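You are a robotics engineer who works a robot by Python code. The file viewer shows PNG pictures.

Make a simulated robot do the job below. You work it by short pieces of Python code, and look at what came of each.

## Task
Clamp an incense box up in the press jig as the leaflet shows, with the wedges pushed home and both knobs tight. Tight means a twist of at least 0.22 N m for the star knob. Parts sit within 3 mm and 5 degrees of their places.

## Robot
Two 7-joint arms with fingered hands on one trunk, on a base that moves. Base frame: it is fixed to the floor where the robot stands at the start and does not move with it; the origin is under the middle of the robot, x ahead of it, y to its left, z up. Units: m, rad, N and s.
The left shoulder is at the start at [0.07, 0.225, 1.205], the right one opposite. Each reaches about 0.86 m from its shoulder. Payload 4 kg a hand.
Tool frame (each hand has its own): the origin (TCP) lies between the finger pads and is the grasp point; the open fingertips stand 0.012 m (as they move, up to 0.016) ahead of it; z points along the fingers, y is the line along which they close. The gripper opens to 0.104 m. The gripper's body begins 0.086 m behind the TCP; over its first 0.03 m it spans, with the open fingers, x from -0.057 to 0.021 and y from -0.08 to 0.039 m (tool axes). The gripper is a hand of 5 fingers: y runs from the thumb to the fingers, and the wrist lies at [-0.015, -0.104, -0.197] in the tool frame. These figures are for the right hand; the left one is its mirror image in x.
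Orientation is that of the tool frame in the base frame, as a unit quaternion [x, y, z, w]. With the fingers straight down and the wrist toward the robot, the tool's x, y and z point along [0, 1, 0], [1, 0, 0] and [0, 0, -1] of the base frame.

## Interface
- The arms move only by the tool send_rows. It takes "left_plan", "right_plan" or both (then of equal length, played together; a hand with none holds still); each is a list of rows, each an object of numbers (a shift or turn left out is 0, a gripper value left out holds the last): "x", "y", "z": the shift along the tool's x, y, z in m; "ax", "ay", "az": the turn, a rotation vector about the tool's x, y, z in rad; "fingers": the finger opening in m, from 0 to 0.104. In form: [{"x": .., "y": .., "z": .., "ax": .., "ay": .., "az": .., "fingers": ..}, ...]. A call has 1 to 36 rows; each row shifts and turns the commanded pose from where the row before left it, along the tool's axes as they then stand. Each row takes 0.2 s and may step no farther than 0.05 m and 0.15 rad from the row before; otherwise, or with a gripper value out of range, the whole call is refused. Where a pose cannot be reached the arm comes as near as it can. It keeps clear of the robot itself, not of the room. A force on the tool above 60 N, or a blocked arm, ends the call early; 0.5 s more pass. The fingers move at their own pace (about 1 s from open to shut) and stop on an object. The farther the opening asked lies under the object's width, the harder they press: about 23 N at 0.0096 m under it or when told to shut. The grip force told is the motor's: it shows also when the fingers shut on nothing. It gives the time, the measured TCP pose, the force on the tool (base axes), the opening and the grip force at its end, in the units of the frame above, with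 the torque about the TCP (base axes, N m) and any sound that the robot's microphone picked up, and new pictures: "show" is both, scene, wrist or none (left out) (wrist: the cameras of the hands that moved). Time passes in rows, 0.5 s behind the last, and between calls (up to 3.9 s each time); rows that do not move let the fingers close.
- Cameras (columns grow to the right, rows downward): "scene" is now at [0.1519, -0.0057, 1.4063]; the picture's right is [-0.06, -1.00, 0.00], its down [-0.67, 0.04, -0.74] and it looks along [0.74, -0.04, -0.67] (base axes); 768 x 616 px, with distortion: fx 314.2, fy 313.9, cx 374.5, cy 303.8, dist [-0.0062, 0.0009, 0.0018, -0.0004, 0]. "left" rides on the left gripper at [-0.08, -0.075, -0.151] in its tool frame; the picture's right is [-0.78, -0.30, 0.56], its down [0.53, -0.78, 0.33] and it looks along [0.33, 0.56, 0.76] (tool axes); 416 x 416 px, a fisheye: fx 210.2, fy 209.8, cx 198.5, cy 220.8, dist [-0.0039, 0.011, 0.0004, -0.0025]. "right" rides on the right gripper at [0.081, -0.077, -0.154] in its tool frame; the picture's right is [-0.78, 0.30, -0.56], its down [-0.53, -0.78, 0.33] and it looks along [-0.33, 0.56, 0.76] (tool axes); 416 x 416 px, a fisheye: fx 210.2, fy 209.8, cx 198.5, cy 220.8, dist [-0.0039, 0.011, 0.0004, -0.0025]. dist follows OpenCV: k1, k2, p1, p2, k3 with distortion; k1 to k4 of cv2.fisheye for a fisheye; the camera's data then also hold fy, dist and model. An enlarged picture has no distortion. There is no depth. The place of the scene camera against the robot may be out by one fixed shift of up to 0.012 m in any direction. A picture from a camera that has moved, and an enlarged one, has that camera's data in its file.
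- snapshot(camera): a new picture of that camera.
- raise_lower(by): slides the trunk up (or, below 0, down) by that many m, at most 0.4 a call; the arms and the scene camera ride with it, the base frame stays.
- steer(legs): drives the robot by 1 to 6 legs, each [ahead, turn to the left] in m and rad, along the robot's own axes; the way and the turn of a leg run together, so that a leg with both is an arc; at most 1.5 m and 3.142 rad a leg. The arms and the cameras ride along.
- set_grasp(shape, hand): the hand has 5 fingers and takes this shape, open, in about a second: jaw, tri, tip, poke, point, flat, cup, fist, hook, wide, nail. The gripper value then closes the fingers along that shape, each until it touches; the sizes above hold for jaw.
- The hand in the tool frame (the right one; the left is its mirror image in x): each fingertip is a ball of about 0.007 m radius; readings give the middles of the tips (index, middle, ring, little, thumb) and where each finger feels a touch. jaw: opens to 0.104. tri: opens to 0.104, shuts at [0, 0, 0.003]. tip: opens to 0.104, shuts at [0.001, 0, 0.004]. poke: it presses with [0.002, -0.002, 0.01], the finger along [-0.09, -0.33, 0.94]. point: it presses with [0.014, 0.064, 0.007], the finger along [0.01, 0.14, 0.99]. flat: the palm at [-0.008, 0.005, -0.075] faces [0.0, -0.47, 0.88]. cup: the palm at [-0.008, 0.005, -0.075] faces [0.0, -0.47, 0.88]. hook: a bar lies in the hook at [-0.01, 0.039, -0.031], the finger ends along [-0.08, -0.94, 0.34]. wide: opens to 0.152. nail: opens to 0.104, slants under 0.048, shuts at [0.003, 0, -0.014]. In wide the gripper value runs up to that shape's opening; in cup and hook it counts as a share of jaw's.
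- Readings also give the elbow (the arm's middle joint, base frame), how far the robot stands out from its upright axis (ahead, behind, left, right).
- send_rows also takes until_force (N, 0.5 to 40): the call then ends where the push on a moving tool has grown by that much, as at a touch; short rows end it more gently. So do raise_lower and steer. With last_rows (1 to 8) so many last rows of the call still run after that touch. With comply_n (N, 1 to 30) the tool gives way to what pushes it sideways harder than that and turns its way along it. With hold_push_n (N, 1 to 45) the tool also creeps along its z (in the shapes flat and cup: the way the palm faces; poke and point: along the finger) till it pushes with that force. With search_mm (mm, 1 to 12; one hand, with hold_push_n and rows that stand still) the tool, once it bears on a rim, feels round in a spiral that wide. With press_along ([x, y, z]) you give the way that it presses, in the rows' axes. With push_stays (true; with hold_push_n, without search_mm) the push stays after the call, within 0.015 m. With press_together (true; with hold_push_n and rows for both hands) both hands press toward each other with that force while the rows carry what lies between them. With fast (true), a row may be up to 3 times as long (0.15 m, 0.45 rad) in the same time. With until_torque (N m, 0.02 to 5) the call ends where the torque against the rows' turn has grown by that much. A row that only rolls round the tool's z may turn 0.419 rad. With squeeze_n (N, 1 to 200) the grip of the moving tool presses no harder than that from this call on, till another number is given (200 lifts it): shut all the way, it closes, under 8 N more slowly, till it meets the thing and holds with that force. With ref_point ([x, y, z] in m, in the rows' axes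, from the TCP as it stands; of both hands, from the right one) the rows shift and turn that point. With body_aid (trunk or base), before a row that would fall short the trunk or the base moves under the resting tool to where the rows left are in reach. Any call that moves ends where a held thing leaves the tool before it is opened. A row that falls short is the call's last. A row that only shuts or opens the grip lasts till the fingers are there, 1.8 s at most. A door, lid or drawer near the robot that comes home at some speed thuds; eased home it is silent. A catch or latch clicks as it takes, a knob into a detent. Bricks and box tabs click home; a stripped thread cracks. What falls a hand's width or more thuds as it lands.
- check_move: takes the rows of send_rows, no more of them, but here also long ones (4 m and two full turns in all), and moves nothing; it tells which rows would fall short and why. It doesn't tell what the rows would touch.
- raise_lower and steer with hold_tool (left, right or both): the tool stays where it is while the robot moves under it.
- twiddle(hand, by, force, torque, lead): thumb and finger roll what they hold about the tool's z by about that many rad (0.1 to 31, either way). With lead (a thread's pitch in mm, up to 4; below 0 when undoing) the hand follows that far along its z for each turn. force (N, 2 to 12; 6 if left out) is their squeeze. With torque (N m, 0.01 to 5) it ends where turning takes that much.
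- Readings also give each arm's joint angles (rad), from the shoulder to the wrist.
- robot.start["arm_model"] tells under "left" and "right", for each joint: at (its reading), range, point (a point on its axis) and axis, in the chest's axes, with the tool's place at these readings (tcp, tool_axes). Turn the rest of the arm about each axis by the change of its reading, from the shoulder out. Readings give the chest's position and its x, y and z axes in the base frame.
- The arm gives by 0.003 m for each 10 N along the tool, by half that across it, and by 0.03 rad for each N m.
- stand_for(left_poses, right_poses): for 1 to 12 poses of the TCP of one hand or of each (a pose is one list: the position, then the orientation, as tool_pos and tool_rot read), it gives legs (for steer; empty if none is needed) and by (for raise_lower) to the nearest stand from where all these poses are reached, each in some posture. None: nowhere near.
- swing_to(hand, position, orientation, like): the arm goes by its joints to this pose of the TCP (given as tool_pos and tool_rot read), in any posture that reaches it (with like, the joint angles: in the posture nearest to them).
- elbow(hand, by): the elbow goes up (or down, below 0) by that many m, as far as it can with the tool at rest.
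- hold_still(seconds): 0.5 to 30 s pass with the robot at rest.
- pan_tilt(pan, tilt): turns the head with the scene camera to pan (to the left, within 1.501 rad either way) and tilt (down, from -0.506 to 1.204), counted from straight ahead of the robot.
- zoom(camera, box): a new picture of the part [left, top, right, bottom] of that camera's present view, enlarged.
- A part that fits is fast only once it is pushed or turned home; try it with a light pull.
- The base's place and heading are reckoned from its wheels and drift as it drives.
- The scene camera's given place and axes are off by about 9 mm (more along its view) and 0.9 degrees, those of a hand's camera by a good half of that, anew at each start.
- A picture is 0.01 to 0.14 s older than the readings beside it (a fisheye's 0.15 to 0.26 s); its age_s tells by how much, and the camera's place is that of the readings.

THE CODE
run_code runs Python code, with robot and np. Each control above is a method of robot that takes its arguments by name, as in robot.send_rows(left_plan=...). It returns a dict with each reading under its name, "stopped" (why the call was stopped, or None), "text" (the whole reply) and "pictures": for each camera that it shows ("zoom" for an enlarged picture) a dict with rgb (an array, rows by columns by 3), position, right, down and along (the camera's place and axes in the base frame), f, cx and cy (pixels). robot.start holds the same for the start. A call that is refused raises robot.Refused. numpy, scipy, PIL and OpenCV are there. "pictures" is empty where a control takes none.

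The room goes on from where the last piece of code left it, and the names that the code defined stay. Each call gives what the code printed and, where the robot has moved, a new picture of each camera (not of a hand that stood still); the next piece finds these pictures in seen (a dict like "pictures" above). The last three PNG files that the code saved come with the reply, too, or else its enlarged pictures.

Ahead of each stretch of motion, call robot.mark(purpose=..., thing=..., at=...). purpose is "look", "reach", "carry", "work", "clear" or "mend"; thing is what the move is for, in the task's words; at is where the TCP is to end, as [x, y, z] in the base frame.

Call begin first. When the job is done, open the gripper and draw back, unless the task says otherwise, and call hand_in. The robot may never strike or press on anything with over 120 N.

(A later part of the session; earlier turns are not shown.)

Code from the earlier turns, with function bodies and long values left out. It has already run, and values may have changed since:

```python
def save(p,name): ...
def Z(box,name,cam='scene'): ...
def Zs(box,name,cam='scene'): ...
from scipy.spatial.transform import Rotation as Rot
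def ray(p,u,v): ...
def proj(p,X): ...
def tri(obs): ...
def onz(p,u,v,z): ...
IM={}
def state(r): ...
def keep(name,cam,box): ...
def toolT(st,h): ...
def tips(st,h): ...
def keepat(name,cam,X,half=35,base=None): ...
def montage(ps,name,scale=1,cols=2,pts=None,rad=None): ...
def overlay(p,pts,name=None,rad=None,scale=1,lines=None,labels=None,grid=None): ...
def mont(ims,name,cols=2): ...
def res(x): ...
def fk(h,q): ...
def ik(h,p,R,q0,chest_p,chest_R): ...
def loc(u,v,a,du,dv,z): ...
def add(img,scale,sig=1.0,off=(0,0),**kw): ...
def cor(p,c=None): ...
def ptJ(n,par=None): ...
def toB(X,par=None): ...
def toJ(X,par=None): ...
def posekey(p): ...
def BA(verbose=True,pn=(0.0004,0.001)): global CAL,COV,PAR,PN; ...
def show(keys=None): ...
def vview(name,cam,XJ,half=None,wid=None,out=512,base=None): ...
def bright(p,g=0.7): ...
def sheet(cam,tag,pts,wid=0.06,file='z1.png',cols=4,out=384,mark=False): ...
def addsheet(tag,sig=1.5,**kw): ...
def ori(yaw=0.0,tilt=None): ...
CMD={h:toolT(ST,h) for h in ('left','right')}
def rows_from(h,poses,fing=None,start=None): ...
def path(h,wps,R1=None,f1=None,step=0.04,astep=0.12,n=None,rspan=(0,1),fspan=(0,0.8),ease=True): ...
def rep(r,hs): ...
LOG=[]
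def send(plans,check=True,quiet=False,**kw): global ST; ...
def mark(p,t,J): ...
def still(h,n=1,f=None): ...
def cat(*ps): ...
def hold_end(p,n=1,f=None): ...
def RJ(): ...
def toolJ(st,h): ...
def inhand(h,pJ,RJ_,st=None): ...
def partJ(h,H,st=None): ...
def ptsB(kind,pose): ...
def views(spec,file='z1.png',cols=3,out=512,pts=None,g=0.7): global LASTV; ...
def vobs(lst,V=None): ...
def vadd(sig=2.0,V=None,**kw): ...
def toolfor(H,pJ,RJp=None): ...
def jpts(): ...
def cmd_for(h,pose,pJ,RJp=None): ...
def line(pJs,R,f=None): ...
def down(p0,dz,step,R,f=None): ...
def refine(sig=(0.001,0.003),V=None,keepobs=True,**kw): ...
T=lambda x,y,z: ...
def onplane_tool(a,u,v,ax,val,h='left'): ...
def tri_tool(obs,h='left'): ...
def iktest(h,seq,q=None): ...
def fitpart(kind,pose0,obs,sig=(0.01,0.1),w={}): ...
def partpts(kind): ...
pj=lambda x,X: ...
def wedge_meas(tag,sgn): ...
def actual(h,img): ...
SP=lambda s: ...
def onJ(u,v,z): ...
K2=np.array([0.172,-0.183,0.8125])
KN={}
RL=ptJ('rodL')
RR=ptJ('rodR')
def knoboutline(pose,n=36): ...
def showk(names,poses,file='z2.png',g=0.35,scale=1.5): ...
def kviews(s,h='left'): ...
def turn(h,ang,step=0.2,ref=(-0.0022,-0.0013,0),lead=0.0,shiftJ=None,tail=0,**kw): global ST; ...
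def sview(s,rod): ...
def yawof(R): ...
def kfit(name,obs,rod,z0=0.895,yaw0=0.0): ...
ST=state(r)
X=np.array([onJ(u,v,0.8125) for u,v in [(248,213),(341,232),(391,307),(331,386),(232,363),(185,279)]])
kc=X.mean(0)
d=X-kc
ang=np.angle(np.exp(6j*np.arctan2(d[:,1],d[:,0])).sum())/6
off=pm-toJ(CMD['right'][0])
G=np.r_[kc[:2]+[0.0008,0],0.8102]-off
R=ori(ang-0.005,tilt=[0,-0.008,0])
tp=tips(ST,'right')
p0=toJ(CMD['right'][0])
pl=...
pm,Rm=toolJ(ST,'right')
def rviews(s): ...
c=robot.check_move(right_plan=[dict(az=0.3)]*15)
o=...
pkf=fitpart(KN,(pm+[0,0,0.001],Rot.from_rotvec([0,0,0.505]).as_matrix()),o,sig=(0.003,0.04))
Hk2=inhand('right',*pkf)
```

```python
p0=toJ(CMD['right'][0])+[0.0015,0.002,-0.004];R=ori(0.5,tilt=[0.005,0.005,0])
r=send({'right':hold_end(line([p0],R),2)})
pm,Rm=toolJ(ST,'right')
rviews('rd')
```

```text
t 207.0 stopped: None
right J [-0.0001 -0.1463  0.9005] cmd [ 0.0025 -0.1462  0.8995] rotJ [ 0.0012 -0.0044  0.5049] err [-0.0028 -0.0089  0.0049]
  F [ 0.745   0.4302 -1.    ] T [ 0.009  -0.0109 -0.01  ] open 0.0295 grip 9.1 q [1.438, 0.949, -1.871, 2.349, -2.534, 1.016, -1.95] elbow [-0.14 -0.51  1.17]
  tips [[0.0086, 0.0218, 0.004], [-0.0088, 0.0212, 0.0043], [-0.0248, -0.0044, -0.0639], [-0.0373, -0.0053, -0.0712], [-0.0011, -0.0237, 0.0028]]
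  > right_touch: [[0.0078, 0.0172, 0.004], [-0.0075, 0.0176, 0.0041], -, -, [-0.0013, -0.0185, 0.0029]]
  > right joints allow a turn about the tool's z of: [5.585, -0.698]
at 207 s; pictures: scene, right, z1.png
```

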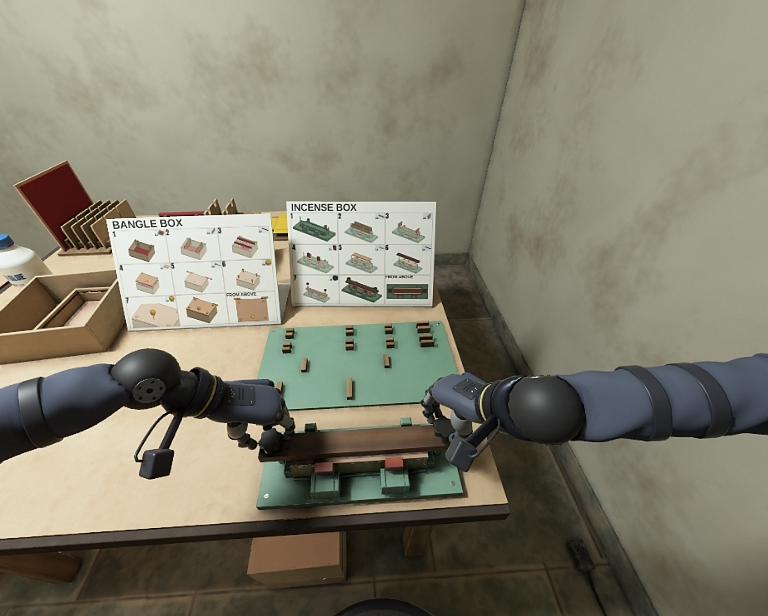

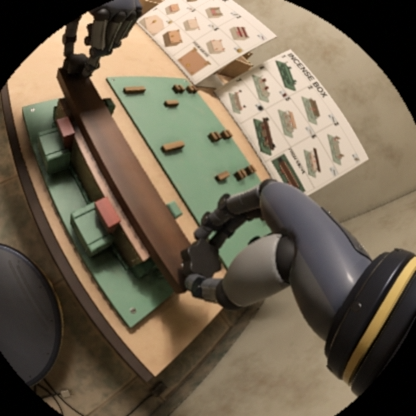

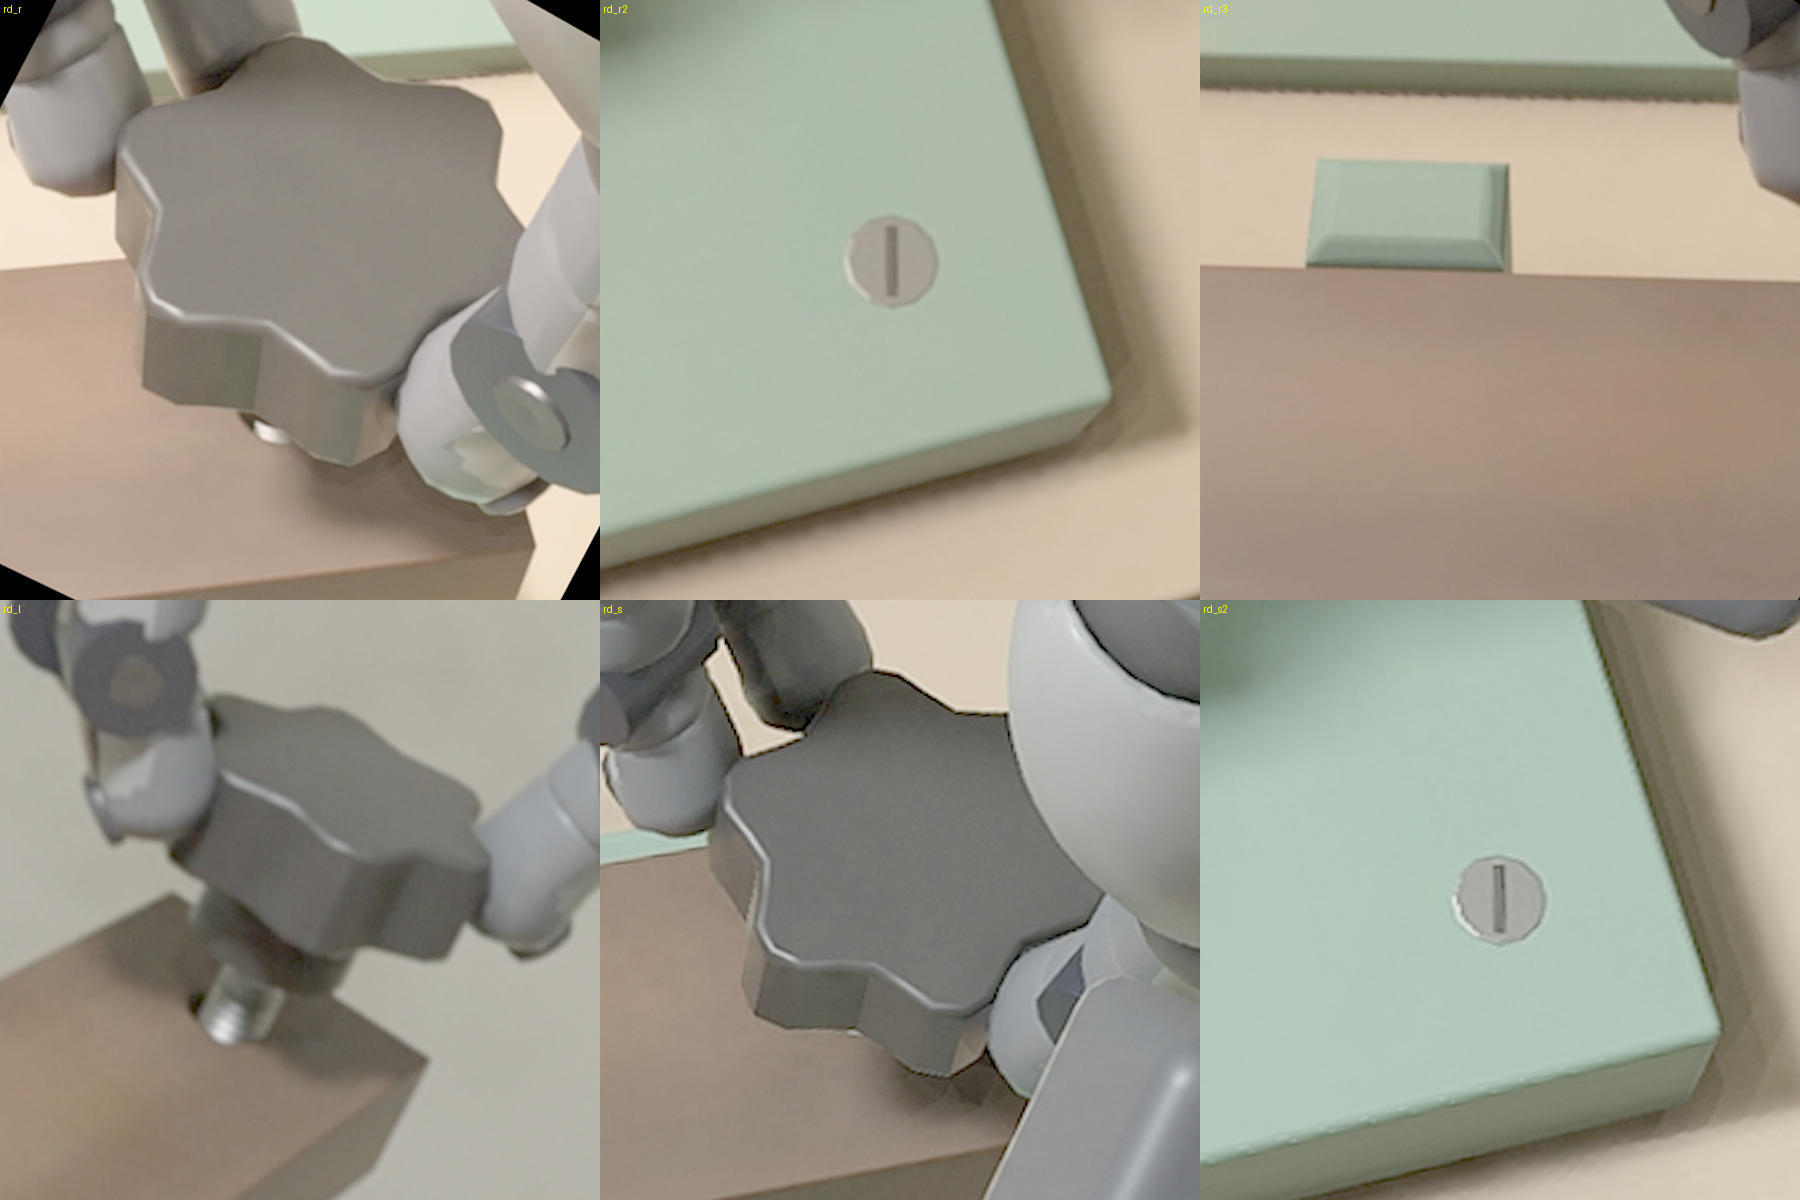

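```python
refine(keepobs=False,scFR=(891,261),poR=(1504,270),piR=(1307,264),rodR=(253,979),scFR_=(1499,900))
o=vobs([('v0',222,87),('v1',159,210),('v2',268,325),('w2',256,411),('v4',497,185),('v5',384,80),('m2',351,465),('m1',144,388),
('v0',804,736),('v1',765,863),('v2',871,965),('w2',859,1032),('v5',953,711),('m2',947,1077),('m1',755,1013),('v1',297,810),('v2',411,860),('w2',379,945)])
pkf=fitpart(KN,(pm+[0,0,0.001],Rot.from_rotvec([0,0,0.505]).as_matrix()),o,sig=(0.003,0.04))
print('hub',pkf[0]+pkf[1]@KN['hub'],'rod',RR,'tool',actual('right','rd_r'),pm)
Hk2=inhand('right',*pkf);print(Hk2[0],Rm.T@(pkf[0]-actual('right','rd_r')))
showk(['rd_r','rd_l','rd_s'],[pkf]*3,scale=1.05)
```

```text
cam scene [ 0.     -0.      0.     -0.0001 -0.     -0.    ] res [ 0. -0.]
cam left [-0.0003 -0.0001 -0.     -0.      0.0005 -0.001 ] res [0.1 0. ]
cam right [-0.002   0.0001 -0.0003 -0.0007  0.0045  0.001 ] res [ 0.5  0.2  0.1  0.1 -0.6  0.2]
part [ 0.0004 -0.1482  0.9022] rot [0.003  0.0032 0.5134] shift [ 0.0005 -0.0019  0.0007  0.0021  0.0038  0.0084] sd [0.0002 0.0001 0.0003 0.015  0.0144 0.0091]
 res [-0.2  1.6 -0.6  1.  -0.4  1.6 -0.1 -0.  -0.6  0.6  0.2  0.3  0.3 -0.2  0.7  0.2  0.5 -0.7 -0.3 -0.4  0.1  0.3 -0.5 -1.2  0.4 -0.5  0.  -1.3  0.3
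 -0.2 -0.9 -1.8  1.6 -2.4 -1.7 -0.5]
hub [ 0.0003 -0.1482  0.8777] rod [ 0.     -0.1482  0.8735] tool [-0.0028 -0.146   0.8997] [-0.0001 -0.1463  0.9005]
[-0.0019 -0.0005 -0.0017] [-0.0035  0.0017 -0.0025]
at 207 s; pictures: z2.png
```

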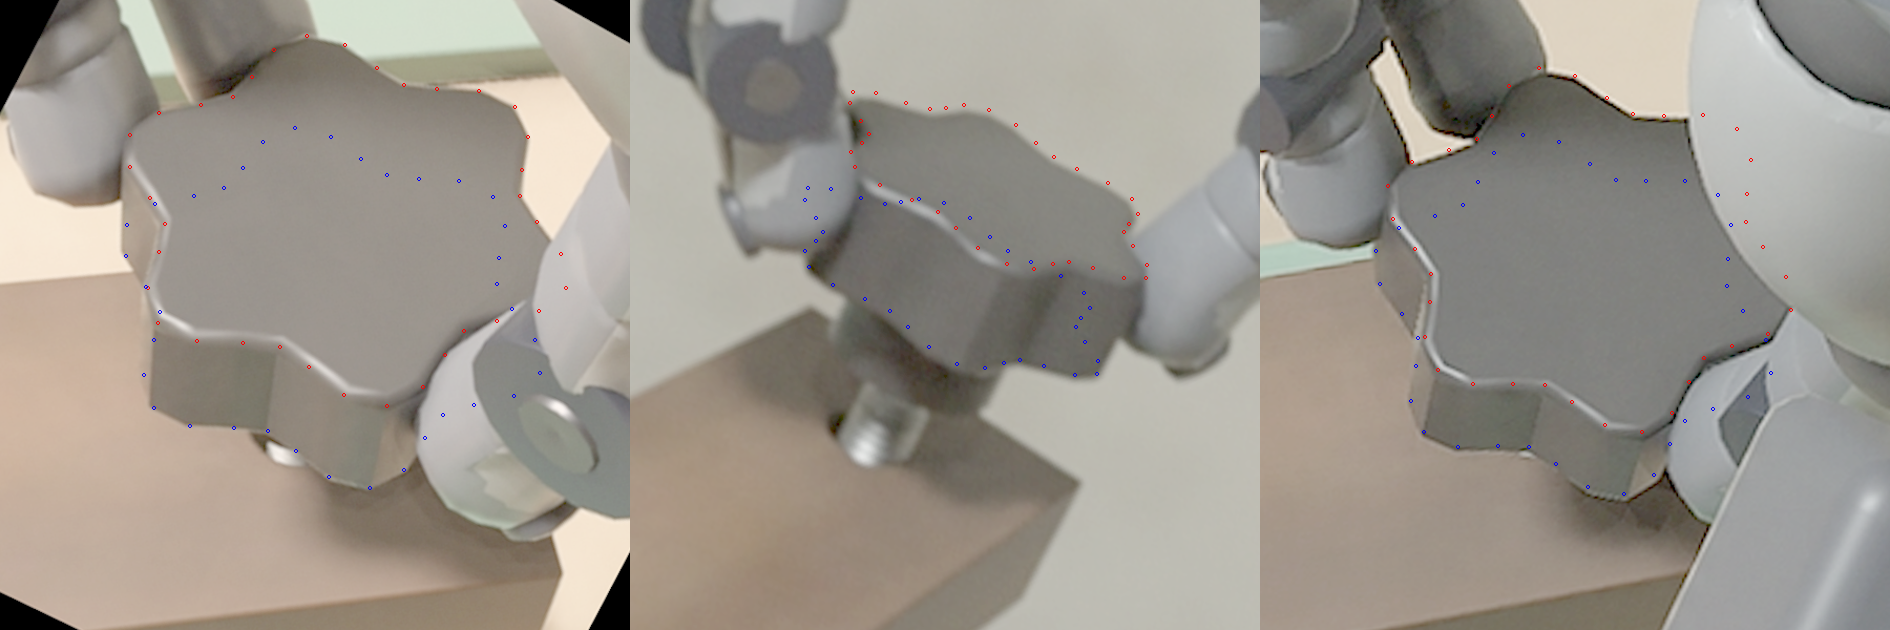

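```python
p0=toJ(CMD['right'][0])+[-0.0005,0,0];R=CMD['right'][1]
r=send({'right':down(p0,0.009,0.0015,R)},until_force=2.5)
pq=partJ('right',Hk2);hub=pq[0]+pq[1]@KN['hub'];print('hub',hub)
if r['stopped'] and 0.870<hub[2]<0.8745:
    mark('work','star knob',RR+[0,0,0.02])
    r=turn('right',2.1,step=0.175,ref=(-0.001,-0.001,0),hold_push_n=3,tail=2)
    print(r.get('right_mean force'))
views([('re_r','right',RR+[0,0,0.016],0.06),('re_l','left',RR+[0,0,0.012],0.07),('re_s','scene',RR+[0,0,0.016],0.08)],'z1.png',out=600,pts=None,g=0.4)
```

```text
t 208.5 stopped: stopped in row 5 (right hand): the force on the tool changed by as much as was asked; the commanded pose now lies on the row's line, as far along as the tool got
right J [-0.     -0.1464  0.8964] cmd [-0.     -0.1464  0.8964] rotJ [ 0.0012 -0.0044  0.5049] err [-0. -0. -0.]
  F [ 0.2184  0.1798 -0.6   ] T [ 0.0071 -0.0308  0.03  ] open 0.0295 grip 9.0 q [1.422, 0.948, -1.876, 2.344, -2.555, 1.011, -1.944] elbow [-0.14 -0.51  1.17]
  tips [[0.0086, 0.0218, 0.004], [-0.0088, 0.0212, 0.0043], [-0.0248, -0.0044, -0.0639], [-0.0373, -0.0053, -0.0712], [-0.0003, -0.0241, 0.0031]]
  > right_touch: [[0.0092, 0.017, 0.0041], [-0.0078, 0.0163, 0.0039], -, -, [0.0005, -0.0185, 0.0034]]
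  > right joints allow a turn about the tool's z of: [5.585, -0.698]
  > stopped in row 5 (right hand): the force on the tool changed by as much as was asked; the commanded pose now lies on the row's line, as far along as the tool got
hub [ 0.0004 -0.1483  0.8736]
t 211.4 stopped: None
right J [ 0.0012 -0.1481  0.8941] cmd [ 0.0012 -0.1481  0.8941] rotJ [-0.0015  0.0017 -1.6054] err [ 0. -0. -0.]
  F [3.1723 0.5968 1.    ] T [-0.0446 -0.0459  0.03  ] open 0.0299 grip 8.7 q [1.407, 0.358, -1.761, 1.888, -1.778, 2.032, 0.028] elbow [-0.03 -0.35  1.16]
  tips [[0.0086, 0.0218, 0.004], [-0.0088, 0.0212, 0.0043], [-0.0248, -0.0044, -0.0639], [-0.0373, -0.0053, -0.0712], [0.0008, -0.0236, 0.0023]]
  > right_touch: [[0.0085, 0.0171, 0.0035], [-0.008, 0.0175, 0.0032], -, -, [0.0011, -0.0182, 0.003]]
  > right joints allow a turn about the tool's z of: [3.491, -2.618]
[2.46, 0.03, 2.32]
at 211 s; pictures: scene, right, z1.png
```

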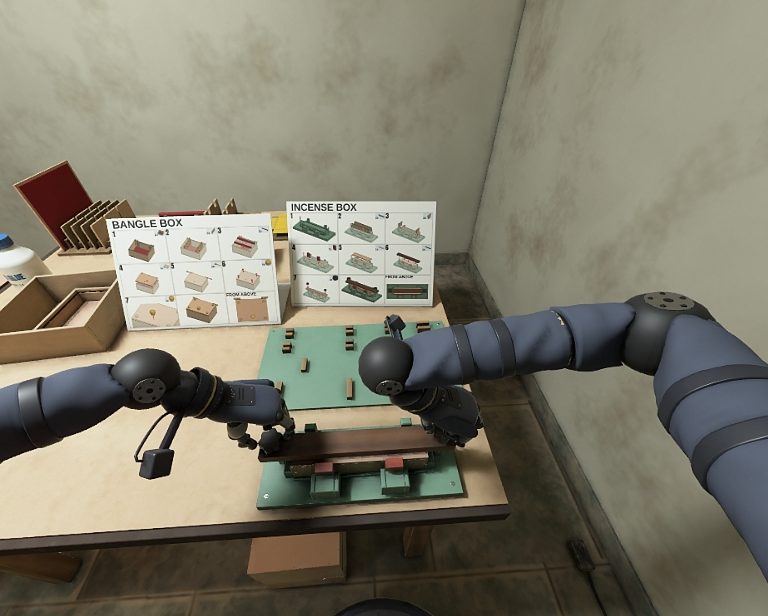

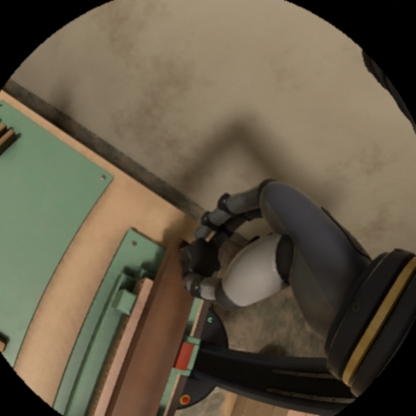

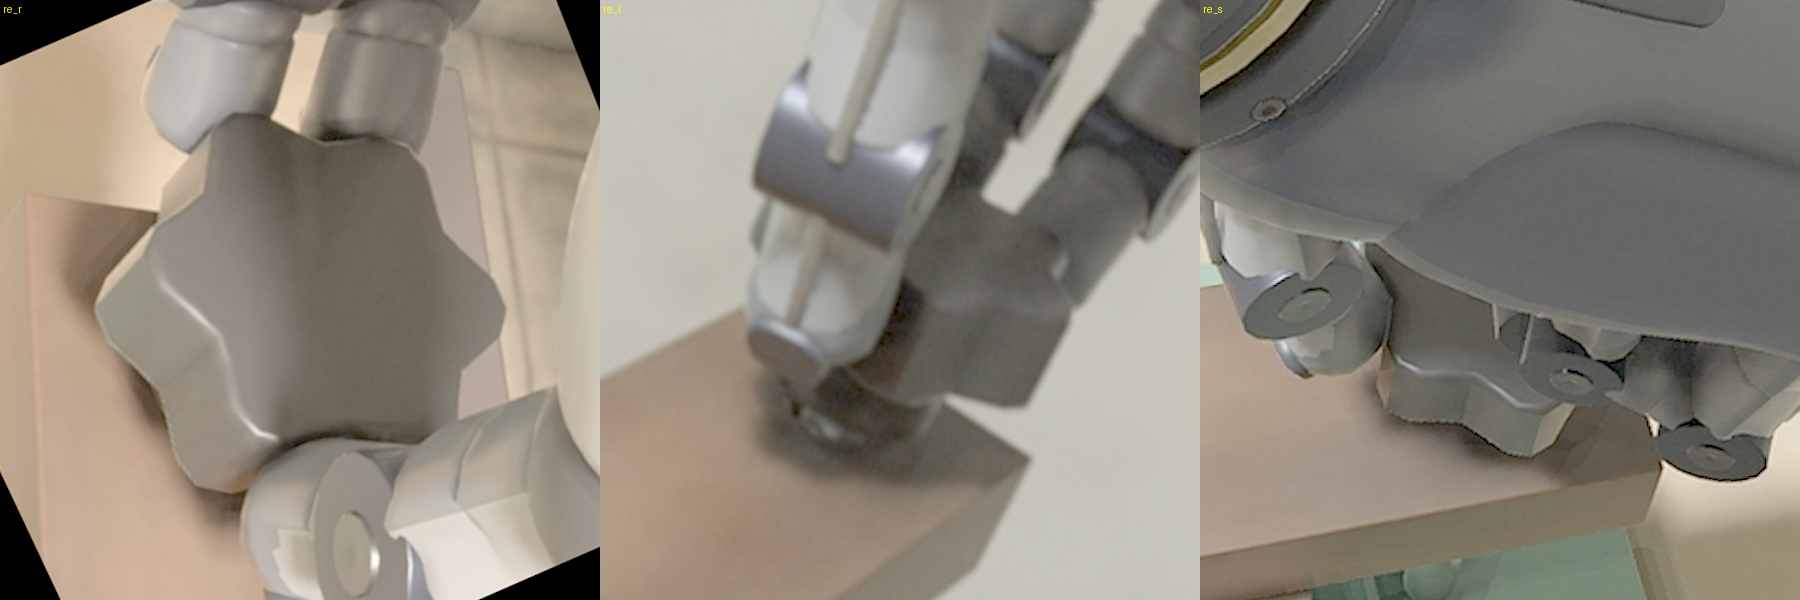

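```python
r=turn('right',2.09,step=0.19,ref=(-0.001,-0.001,0),shiftJ=(0.001,0,0),hold_push_n=3,tail=2)
F=RJ().T@np.array(r['right_mean force']);print('F',F)
p0=toJ(CMD['right'][0]);R=CMD['right'][1];dl=np.r_[np.clip(F[:2]*0.00025,-0.0015,0.0015),0]
r=send({'right':hold_end(line([p0+dl*0.6+[0,0,0.0012],p0+dl+[0,0,0.0024]],R),2)})
print(r.get('right_mean force'))
views([('rf_r','right',RR+[0,0,0.016],0.06),('rf_l','left',RR+[0,0,0.012],0.07),('rf_s','scene',RR+[0,0,0.016],0.08)],'z1.png',out=600,pts=None,g=0.4)
```

```text
t 214.2 stopped: None
right J [-0.0002 -0.1486  0.8944] cmd [-0.0002 -0.1486  0.8944] rotJ [ 0.0112 -0.0044  2.5897] err [-0. -0. -0.]
  F [ 0.9213 -1.8977  2.9   ] T [-0.0039 -0.0398  0.01  ] open 0.0294 grip 9.0 q [1.203, 0.668, -1.424, 1.669, -1.211, 1.546, 1.508] elbow [-0.09 -0.44  1.11]
  tips [[0.0081, 0.0208, 0.0038], [-0.0088, 0.0212, 0.0043], [-0.0248, -0.0044, -0.0639], [-0.0373, -0.0053, -0.0712], [-0.0012, -0.0238, 0.0028]]
  > right_touch: [[0.0085, 0.0163, 0.0037], [-0.0076, 0.0171, 0.0043], -, -, [-0.0008, -0.0187, 0.0027]]
  > right joints allow a turn about the tool's z of: [1.396, -4.712]
F [ 1.8551 -1.0739  2.44  ]
t 215.1 stopped: None
right J [ 0.0003 -0.1498  0.8939] cmd [ 0.0002 -0.1489  0.8968] rotJ [ 0.0072 -0.008   2.5958] err [ 0.0018 -0.0036  0.0061]
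  F [ 1.8333 -0.7804 -2.3   ] T [-0.0388  0.0138 -0.02  ] open 0.0287 grip 8.7 q [1.204, 0.668, -1.424, 1.67, -1.21, 1.548, 1.504] elbow [-0.09 -0.44  1.12]
  tips [[0.0074, 0.0225, 0.0047], [-0.0088, 0.0212, 0.0043], [-0.0248, -0.0044, -0.0639], [-0.0373, -0.0053, -0.0712], [-0.0012, -0.0238, 0.0028]]
  > right_touch: [[0.0066, 0.0166, 0.0029], [-0.0079, 0.0174, 0.0042], -, -, [-0.0013, -0.0183, 0.0021]]
  > right joints allow a turn about the tool's z of: [1.396, -4.712]
[0.36, -0.42, -1.14]
at 215 s; pictures: scene, right, z1.png
```

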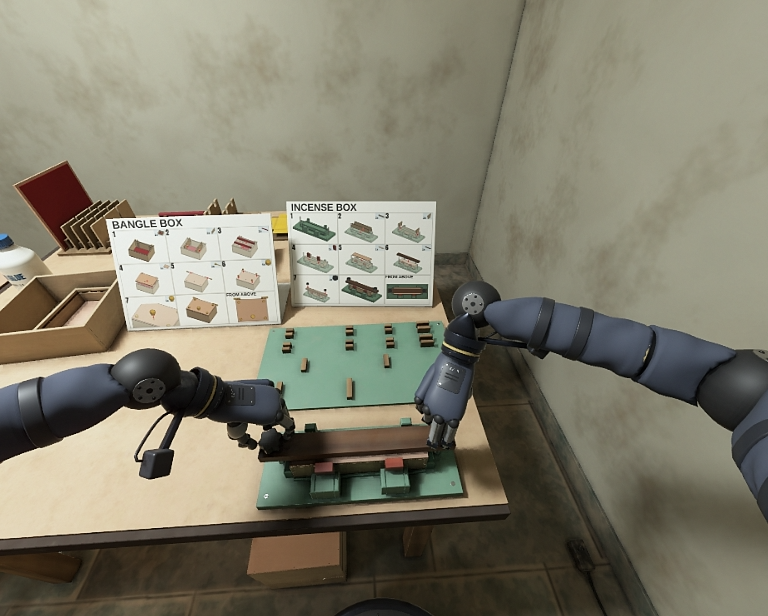

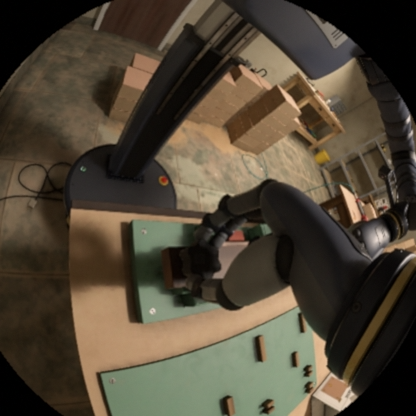

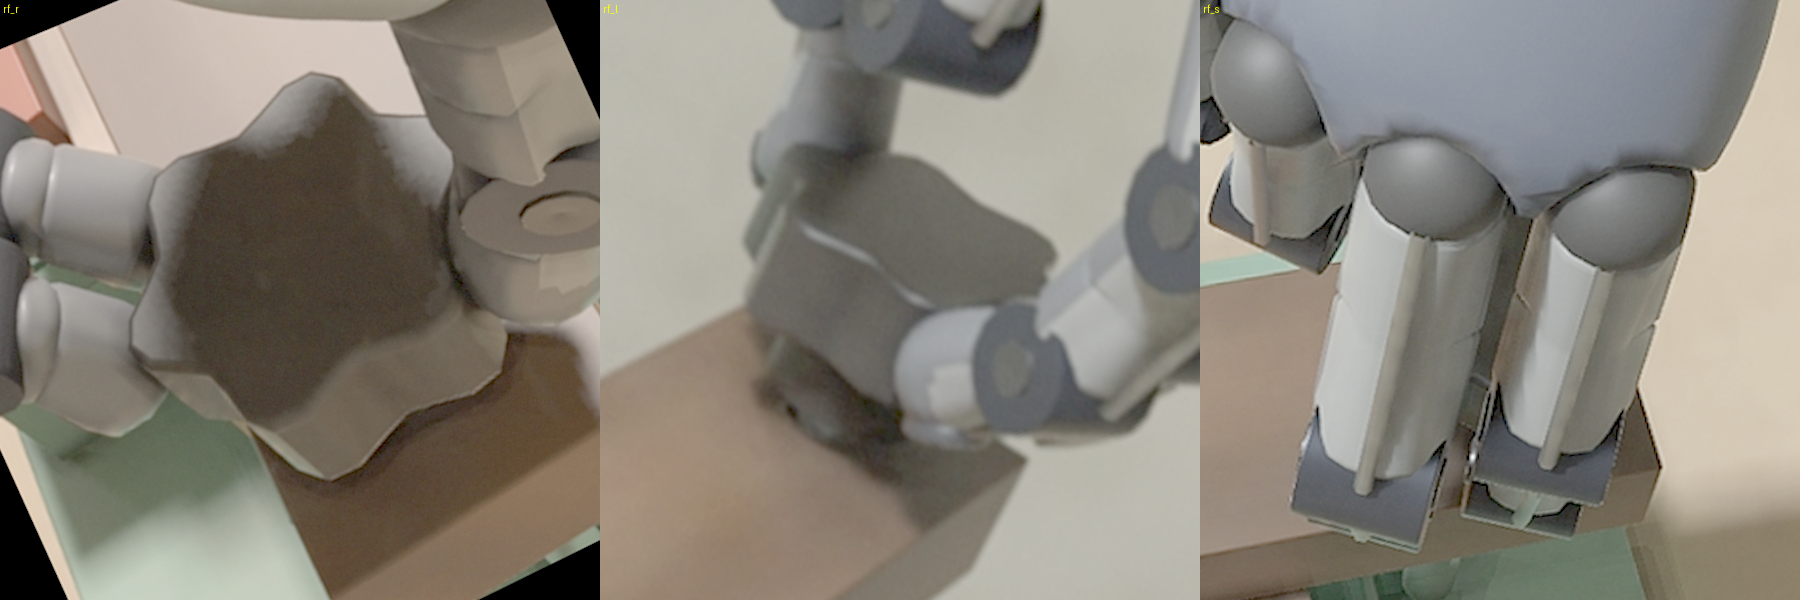

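```python
def rewind(h,ang,ref,dJ,f=0.054,f2=0.048,step=0.35):
    """open, turn back (counter-clockwise) about the vertical through ref, shifting by dJ on the way"""
    p,R=CMD[h];c=p+R@np.array(ref);n=int(np.ceil(ang/step-1e-6));poses=[(p,R)];fing=[f]
    for i in range(n):
        Rn=R@Rot.from_rotvec([0,0,-ang*(i+1)/n]).as_matrix();poses.append((p,Rn));fing.append(None)
    Rn=poses[-1][1];y=yawof(Rn);Rv=ori(y)
    poses.append((c+RJ()@np.array(dJ)-Rv@np.array(ref),Rv));fing.append(f2)
    poses.append(poses[-1]);fing.append(None)
    return send({h:(poses,fing)})
REF=(-0.001,-0.001,0)
mark('work','star knob',RR+[0,0,0.019])
r=rewind('right',4.189,REF,(-0.0015,0.0003,-0.003))
rviews('rg')
```

```text
t 219.6 stopped: None
right J [-0.0009 -0.1461  0.8912] cmd [ 0.0005 -0.1469  0.8938] rotJ [-0.0018 -0.0071  0.5022] err [ 0.     -0.0072  0.0066]
  F [-0.3661 -0.6678  0.8   ] T [ 0.009  -0.0109  0.    ] open 0.0469 grip 0.0 q [1.669, 0.867, -2.166, 2.346, -2.618, 0.922, -1.744] elbow [-0.12 -0.49  1.22]
  tips [[0.0092, 0.0307, 0.0035], [-0.0097, 0.0303, 0.0042], [-0.0253, -0.0068, -0.0561], [-0.0357, -0.0079, -0.062], [0.0001, -0.0313, 0.0031]]
  > right joints allow a turn about the tool's z of: [5.585, -0.524]
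at 220 s; pictures: scene, right, z1.png
```

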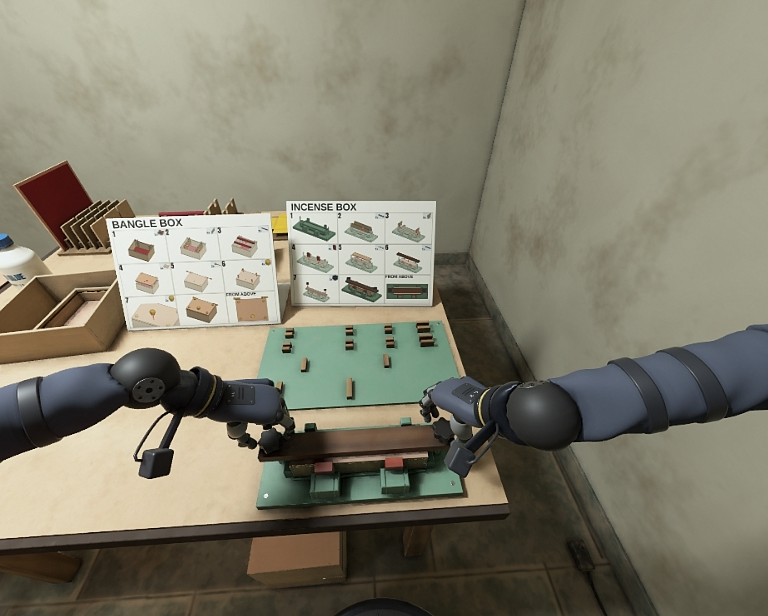

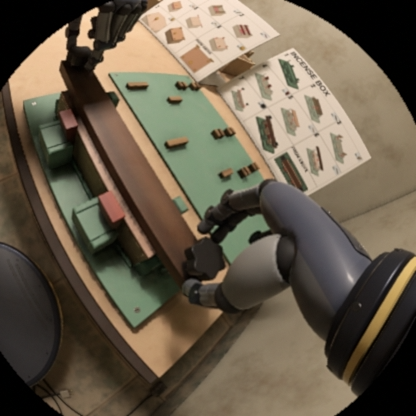

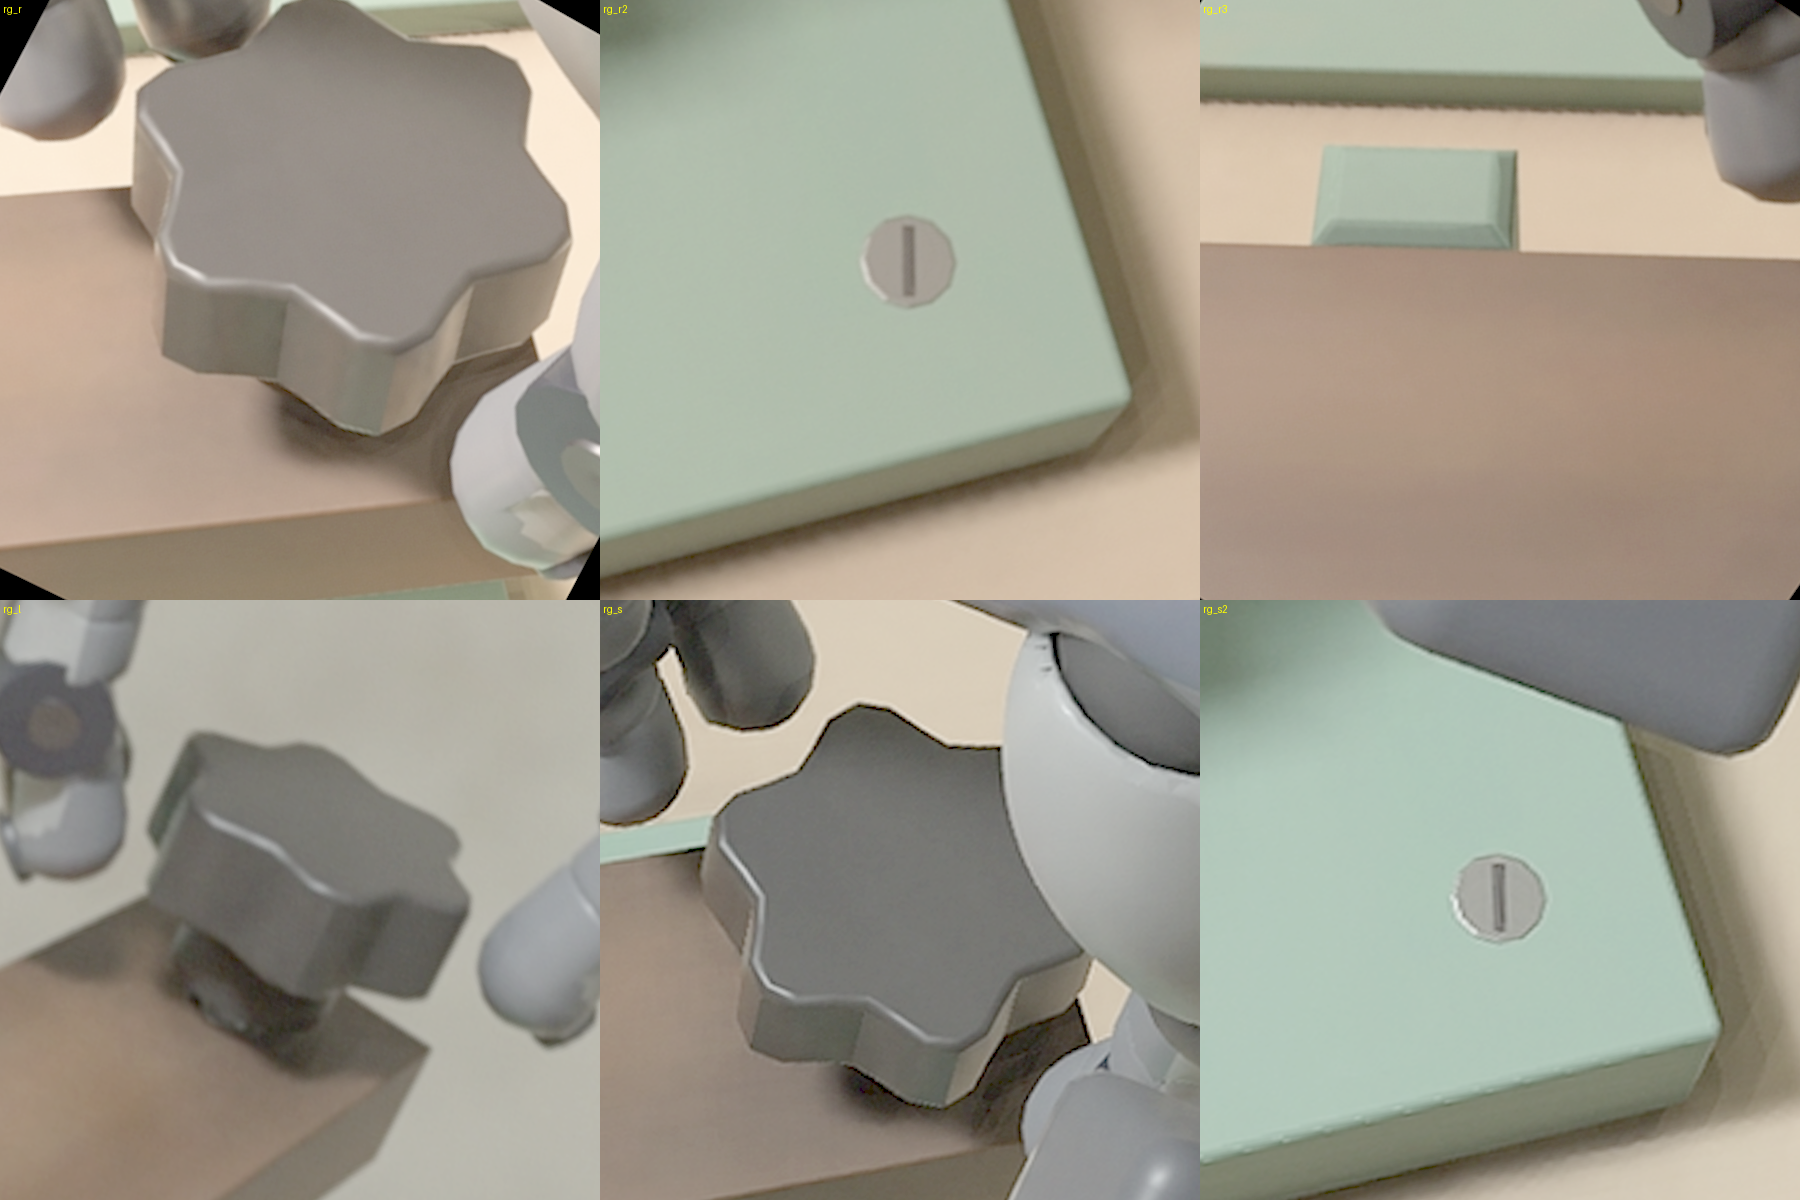

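```python
refine(keepobs=False,scFR=(1498,898))
def sobs(l): return [(n,u-600,v-600) for n,u,v in l]
y0=kfit('rg_s',sobs([('v0',799,772),('v1',763,897),('v2',868,999),('w2',851,1063),('v5',948,745),('m2',945,1106),('m1',750,1047),('v3',1017,978)]),RR,yaw0=0.5)
X=np.array([onJ(u,v,y0[0]) for u,v in [(245,46),(178,172),(290,288),(472,277),(526,147),(407,39)]]);print(X.mean(0))
pm,Rm=toolJ(ST,'right');print('knob in tool (cam)',Rm.T@(X.mean(0)-pm),'by reading',Rm.T@(np.r_[RR[:2],y0[0]]-pm))
o=vobs([('v0',245,46),('v1',178,172),('v2',290,288),('v3',472,277),('v4',526,147),('v5',407,39),('w2',277,377),('m2',379,434),('m1',163,353)])
pk_=fitpart(KN,(np.r_[RR[:2],y0[0]],Rot.from_rotvec([0,0,y0[1]]).as_matrix()),o,sig=(0.004,0.01));print(Rm.T@(pk_[0]-pm))
```

```text
cam scene [-0.     -0.     -0.     -0.0001  0.0002 -0.0001] res [0. 0.]
top z 0.8948 angle 0.521 dv -0.0003 res [ 2. -1. -4.  2. -1.  4.  1. -2.  0.  1. -3. -2.  3.  0. -1. -2. -2.]
[ 0.0058 -0.1511  0.8948]
knob in tool (cam) [-0.0077  0.0035 -0.0036] by reading [-0.0023 -0.0002 -0.0036]
part [ 0.001  -0.1496  0.9008] rot [ 0.0055 -0.0026  0.5151] shift [ 0.001  -0.0014  0.006   0.0059 -0.0011 -0.0056] sd [0.0007 0.0002 0.0009 0.0083 0.0087 0.0063]
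 res [-0.8  0.9 -0.4 -0.2  0.2  0.7 -0.  -0.4 -0.2 -0.2  1.  -0.2  0.2 -0.1 -0.4 -0.7  0.5  0.2]
[-0.004   0.0001 -0.0096]
at 220 s; pictures: none, as the robot has not moved
```

```python
def turn(h,ang,step=0.2,ref=(-0.001,-0.001,0),lead=0.0,spread=(0,0,0),tail=0,**kw):
    global ST
    n=int(np.ceil(abs(ang)/step-1e-6));p,R=toolT(ST,h);a=ang/n;rows=[]
    for i in range(n):
        d=R.T@RJ()@np.array(spread,float)/n;ax=R.T@np.array([0,0,-1.])
        row=dict(ax=float(ax[0]*a),ay=float(ax[1]*a),az=float(ax[2]*a),x=float(d[0]),y=float(d[1]),z=float(d[2]+lead*a/2/np.pi))
        rows.append(row);R=R@Rot.from_rotvec(ax*a).as_matrix()
    rows+=[dict(z=0.0)]*tail
    c=robot.check_move(**{h+'_plan':rows})
    if 'every row is in reach' not in c['text']: print(c['text']);raise RuntimeError('reach')
    r=robot.send_rows(**{h+'_plan':rows},ref_point=list(ref),**kw);ST=state(r);LOG.append((rows,kw,ST,r['text']));CMD[h]=toolT(r,h);rep(r,[h]);return r
p0=toJ(CMD['right'][0]);R=CMD['right'][1]
G=p0+RJ().T@R@np.array([-0.001,-0.0008,-0.003])
r=send({'right':cat(line([G],R,0.042),line([G],R,0.0))},squeeze_n=9)
r=turn('right',5.236,step=0.21,ref=REF,spread=(0.0015,-0.0003,0),hold_push_n=2,tail=2)
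print(r.get('right_mean force'))
```

```text
t 221.1 stopped: None
right J [-0.     -0.1472  0.8936] cmd [ 0.0003 -0.1482  0.8968] rotJ [-0.0004 -0.0086  0.5022] err [ 0.0017 -0.0083  0.0066]
  F [-0.3596  0.4367 -0.1   ] T [ 0.009  -0.0109  0.    ] open 0.0322 grip 8.8 q [1.648, 0.885, -2.135, 2.347, -2.604, 0.932, -1.773] elbow [-0.12 -0.5   1.21]
  tips [[0.0081, 0.0226, 0.0038], [-0.0079, 0.0239, 0.0039], [-0.0248, -0.0076, -0.0596], [-0.0358, -0.0074, -0.065], [-0.0003, -0.0228, 0.003]]
  > right_touch: [[0.0081, 0.0182, 0.0039], [-0.0088, 0.0194, 0.0046], -, -, [-0.0001, -0.0173, 0.003]]
  > right joints allow a turn about the tool's z of: [5.585, -0.698]
t 226.7 stopped: None
right J [ 0.0011 -0.1486  0.8917] cmd [ 0.0011 -0.1486  0.8917] rotJ [ 0.0045 -0.0049  1.5482] err [0. 0. 0.]
  F [ 0.2214 -0.8252  2.4   ] T [0.0228 0.0279 0.04  ] open 0.0333 grip 8.8 q [1.124, 0.97, -1.421, 2.016, -1.508, 0.929, 2.487] elbow [-0.16 -0.51  1.12]
  tips [[0.0081, 0.0226, 0.0038], [-0.0089, 0.023, 0.003], [-0.0255, -0.0039, -0.0662], [-0.0369, -0.0069, -0.0699], [-0.0003, -0.0231, 0.0013]]
  > right_touch: [[0.0083, 0.0175, 0.004], [-0.0076, 0.0173, 0.0027], -, -, [0.0009, -0.0178, 0.0031]]
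  > right joints allow a turn about the tool's z of: [0.349, -5.76]
[0.9, -0.25, 1.61]
at 227 s; pictures: scene, right
```

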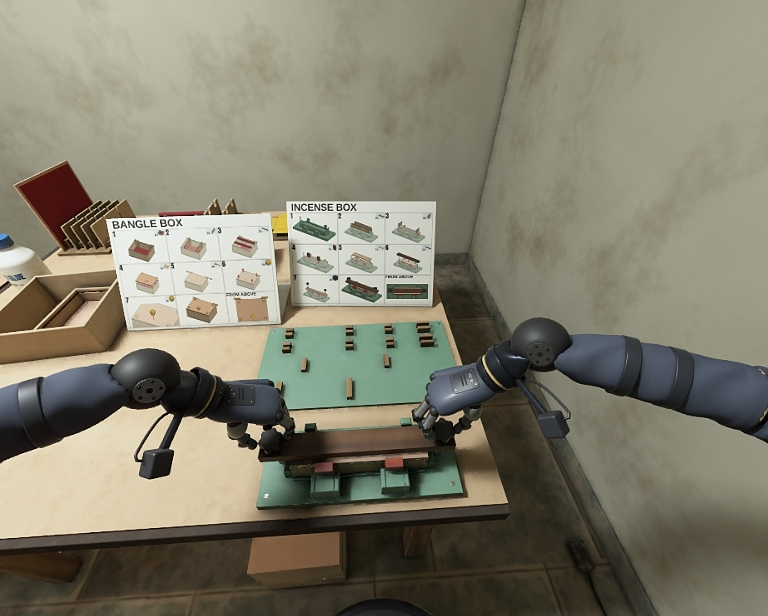

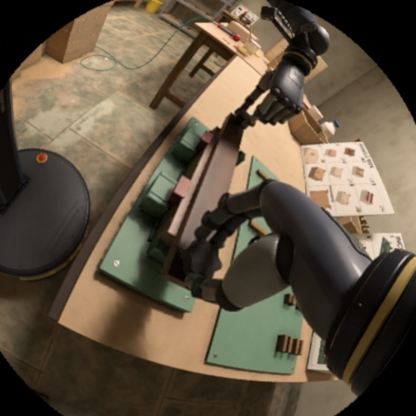

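```python
def both(s):
    views([(s+'_a','right',RL+[0,0,0.003],0.06),(s+'_b','left',RR+[0,0,0.003],0.06),(s+'_c','scene',RR+[0,0,0.016],0.06),(s+'_d','scene',RL+[0,0,0.016],0.06),(s+'_e','scene',ptJ('scFR'),0.05),(s+'_f','scene',ptJ('scFL'),0.05)],'z1.png',out=600,pts=None,g=0.35)
    for a in LASTV[0]: IM[a]['pk']=posekey(IM[a])
both('rh')
```

```text
at 227 s; pictures: z1.png
```

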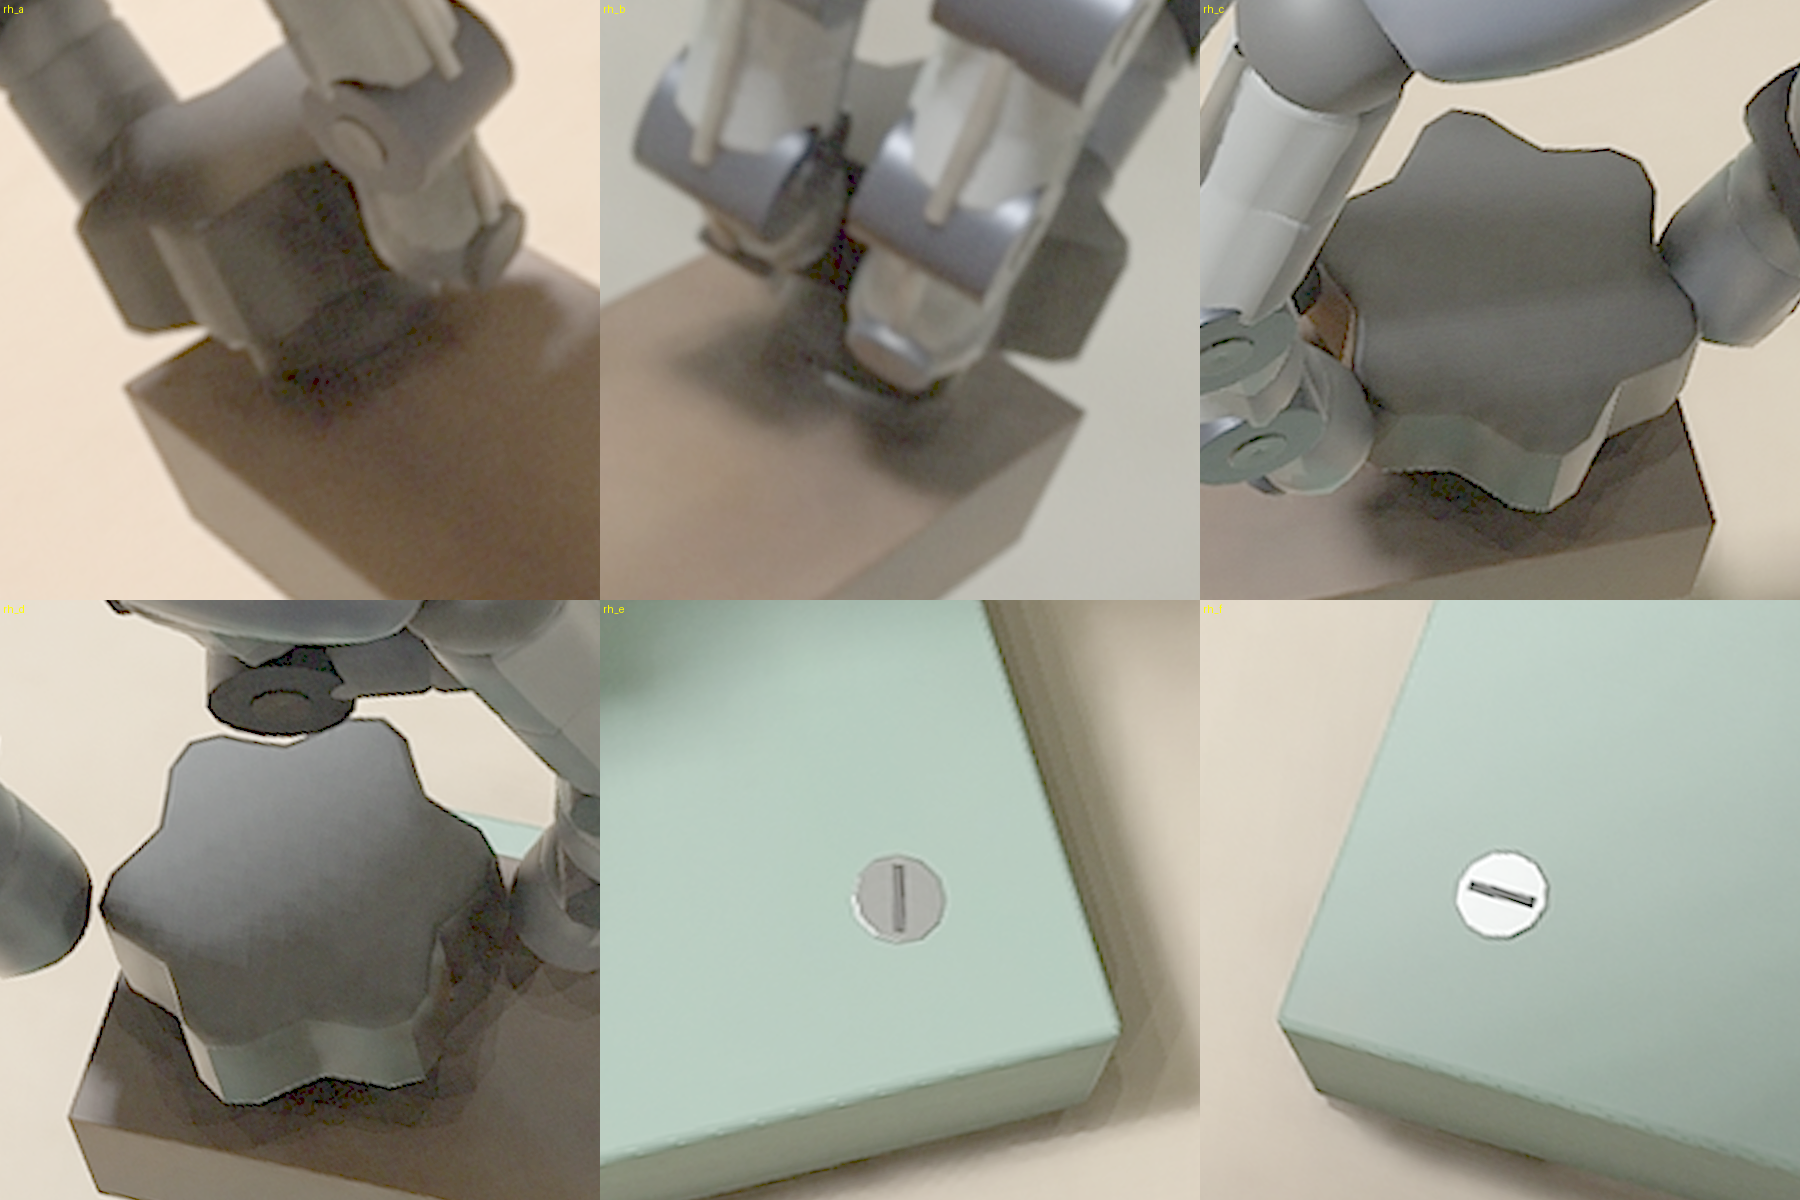

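```python
refine(keepobs=False,scFR=(898,899),scFL=(1502,895))
y1=kfit('rh_c',[(n,u-1200,v) for n,u,v in [('v0',1397,180),('v5',1543,148),('v4',1654,248),('v3',1619,387),('w2',1453,472),('m2',1545,512),('w3',1604,440)]],RR,yaw0=0.5)
print('sank',y0[0]-y1[0],'pitch',(y0[0]-y1[0])/5.236*6.283)
x1b=kfit('rh_d',[(n,u,v-600) for n,u,v in [('v0',289,745),('v1',163,827),('v2',170,964),('v5',425,795),('w3',326,1077),('w2',179,1020),('m2',224,1103)]],RL,yaw0=0.35)
o=vobs([('FR',1715,521),('FL',70,1117),('bL',101,1192),('FL',126,387),('bL',195,518),('FR',1084,412),('bR',1021,543)])
pf=fitpart('bar',(np.array([0,0,0.8485]),np.eye(3)),o,sig=(0.002,0.005))
```

```text
cam scene [-0.0001 -0.      0.0002 -0.0003  0.0003  0.0009] res [ 0.1 -0.1 -0.2  0.1]
top z 0.8933 angle 0.547 dv -0.0003 res [ 1.  1.  0.  5. -1.  4. -1. -5.  2. -3.  1. -1. -4. -1. -2.]
sank 0.0015669797882732484 pitch 0.0018803158918488962
top z 0.8931 angle 0.353 dv 0.0000 res [-0.  2. -1.  1. -3. -2. -2.  3. -4. -3.  9.  1.  1. -3.  0.]
part [0.0023 0.0008 0.8501] rot [ 0.0032  0.0005 -0.0033] shift [ 0.0023  0.0008  0.0016  0.0032  0.0005 -0.0033] sd [0.0002 0.0003 0.0002 0.0017 0.0048 0.0011]
 res [-0.2 -1.   1.1 -5.3  0.9 -5.4 -2.3  2.2 -1.5  3.3  1.1  0.2 -0.4  0.6]
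at 227 s; pictures: none, as the robot has not moved
```

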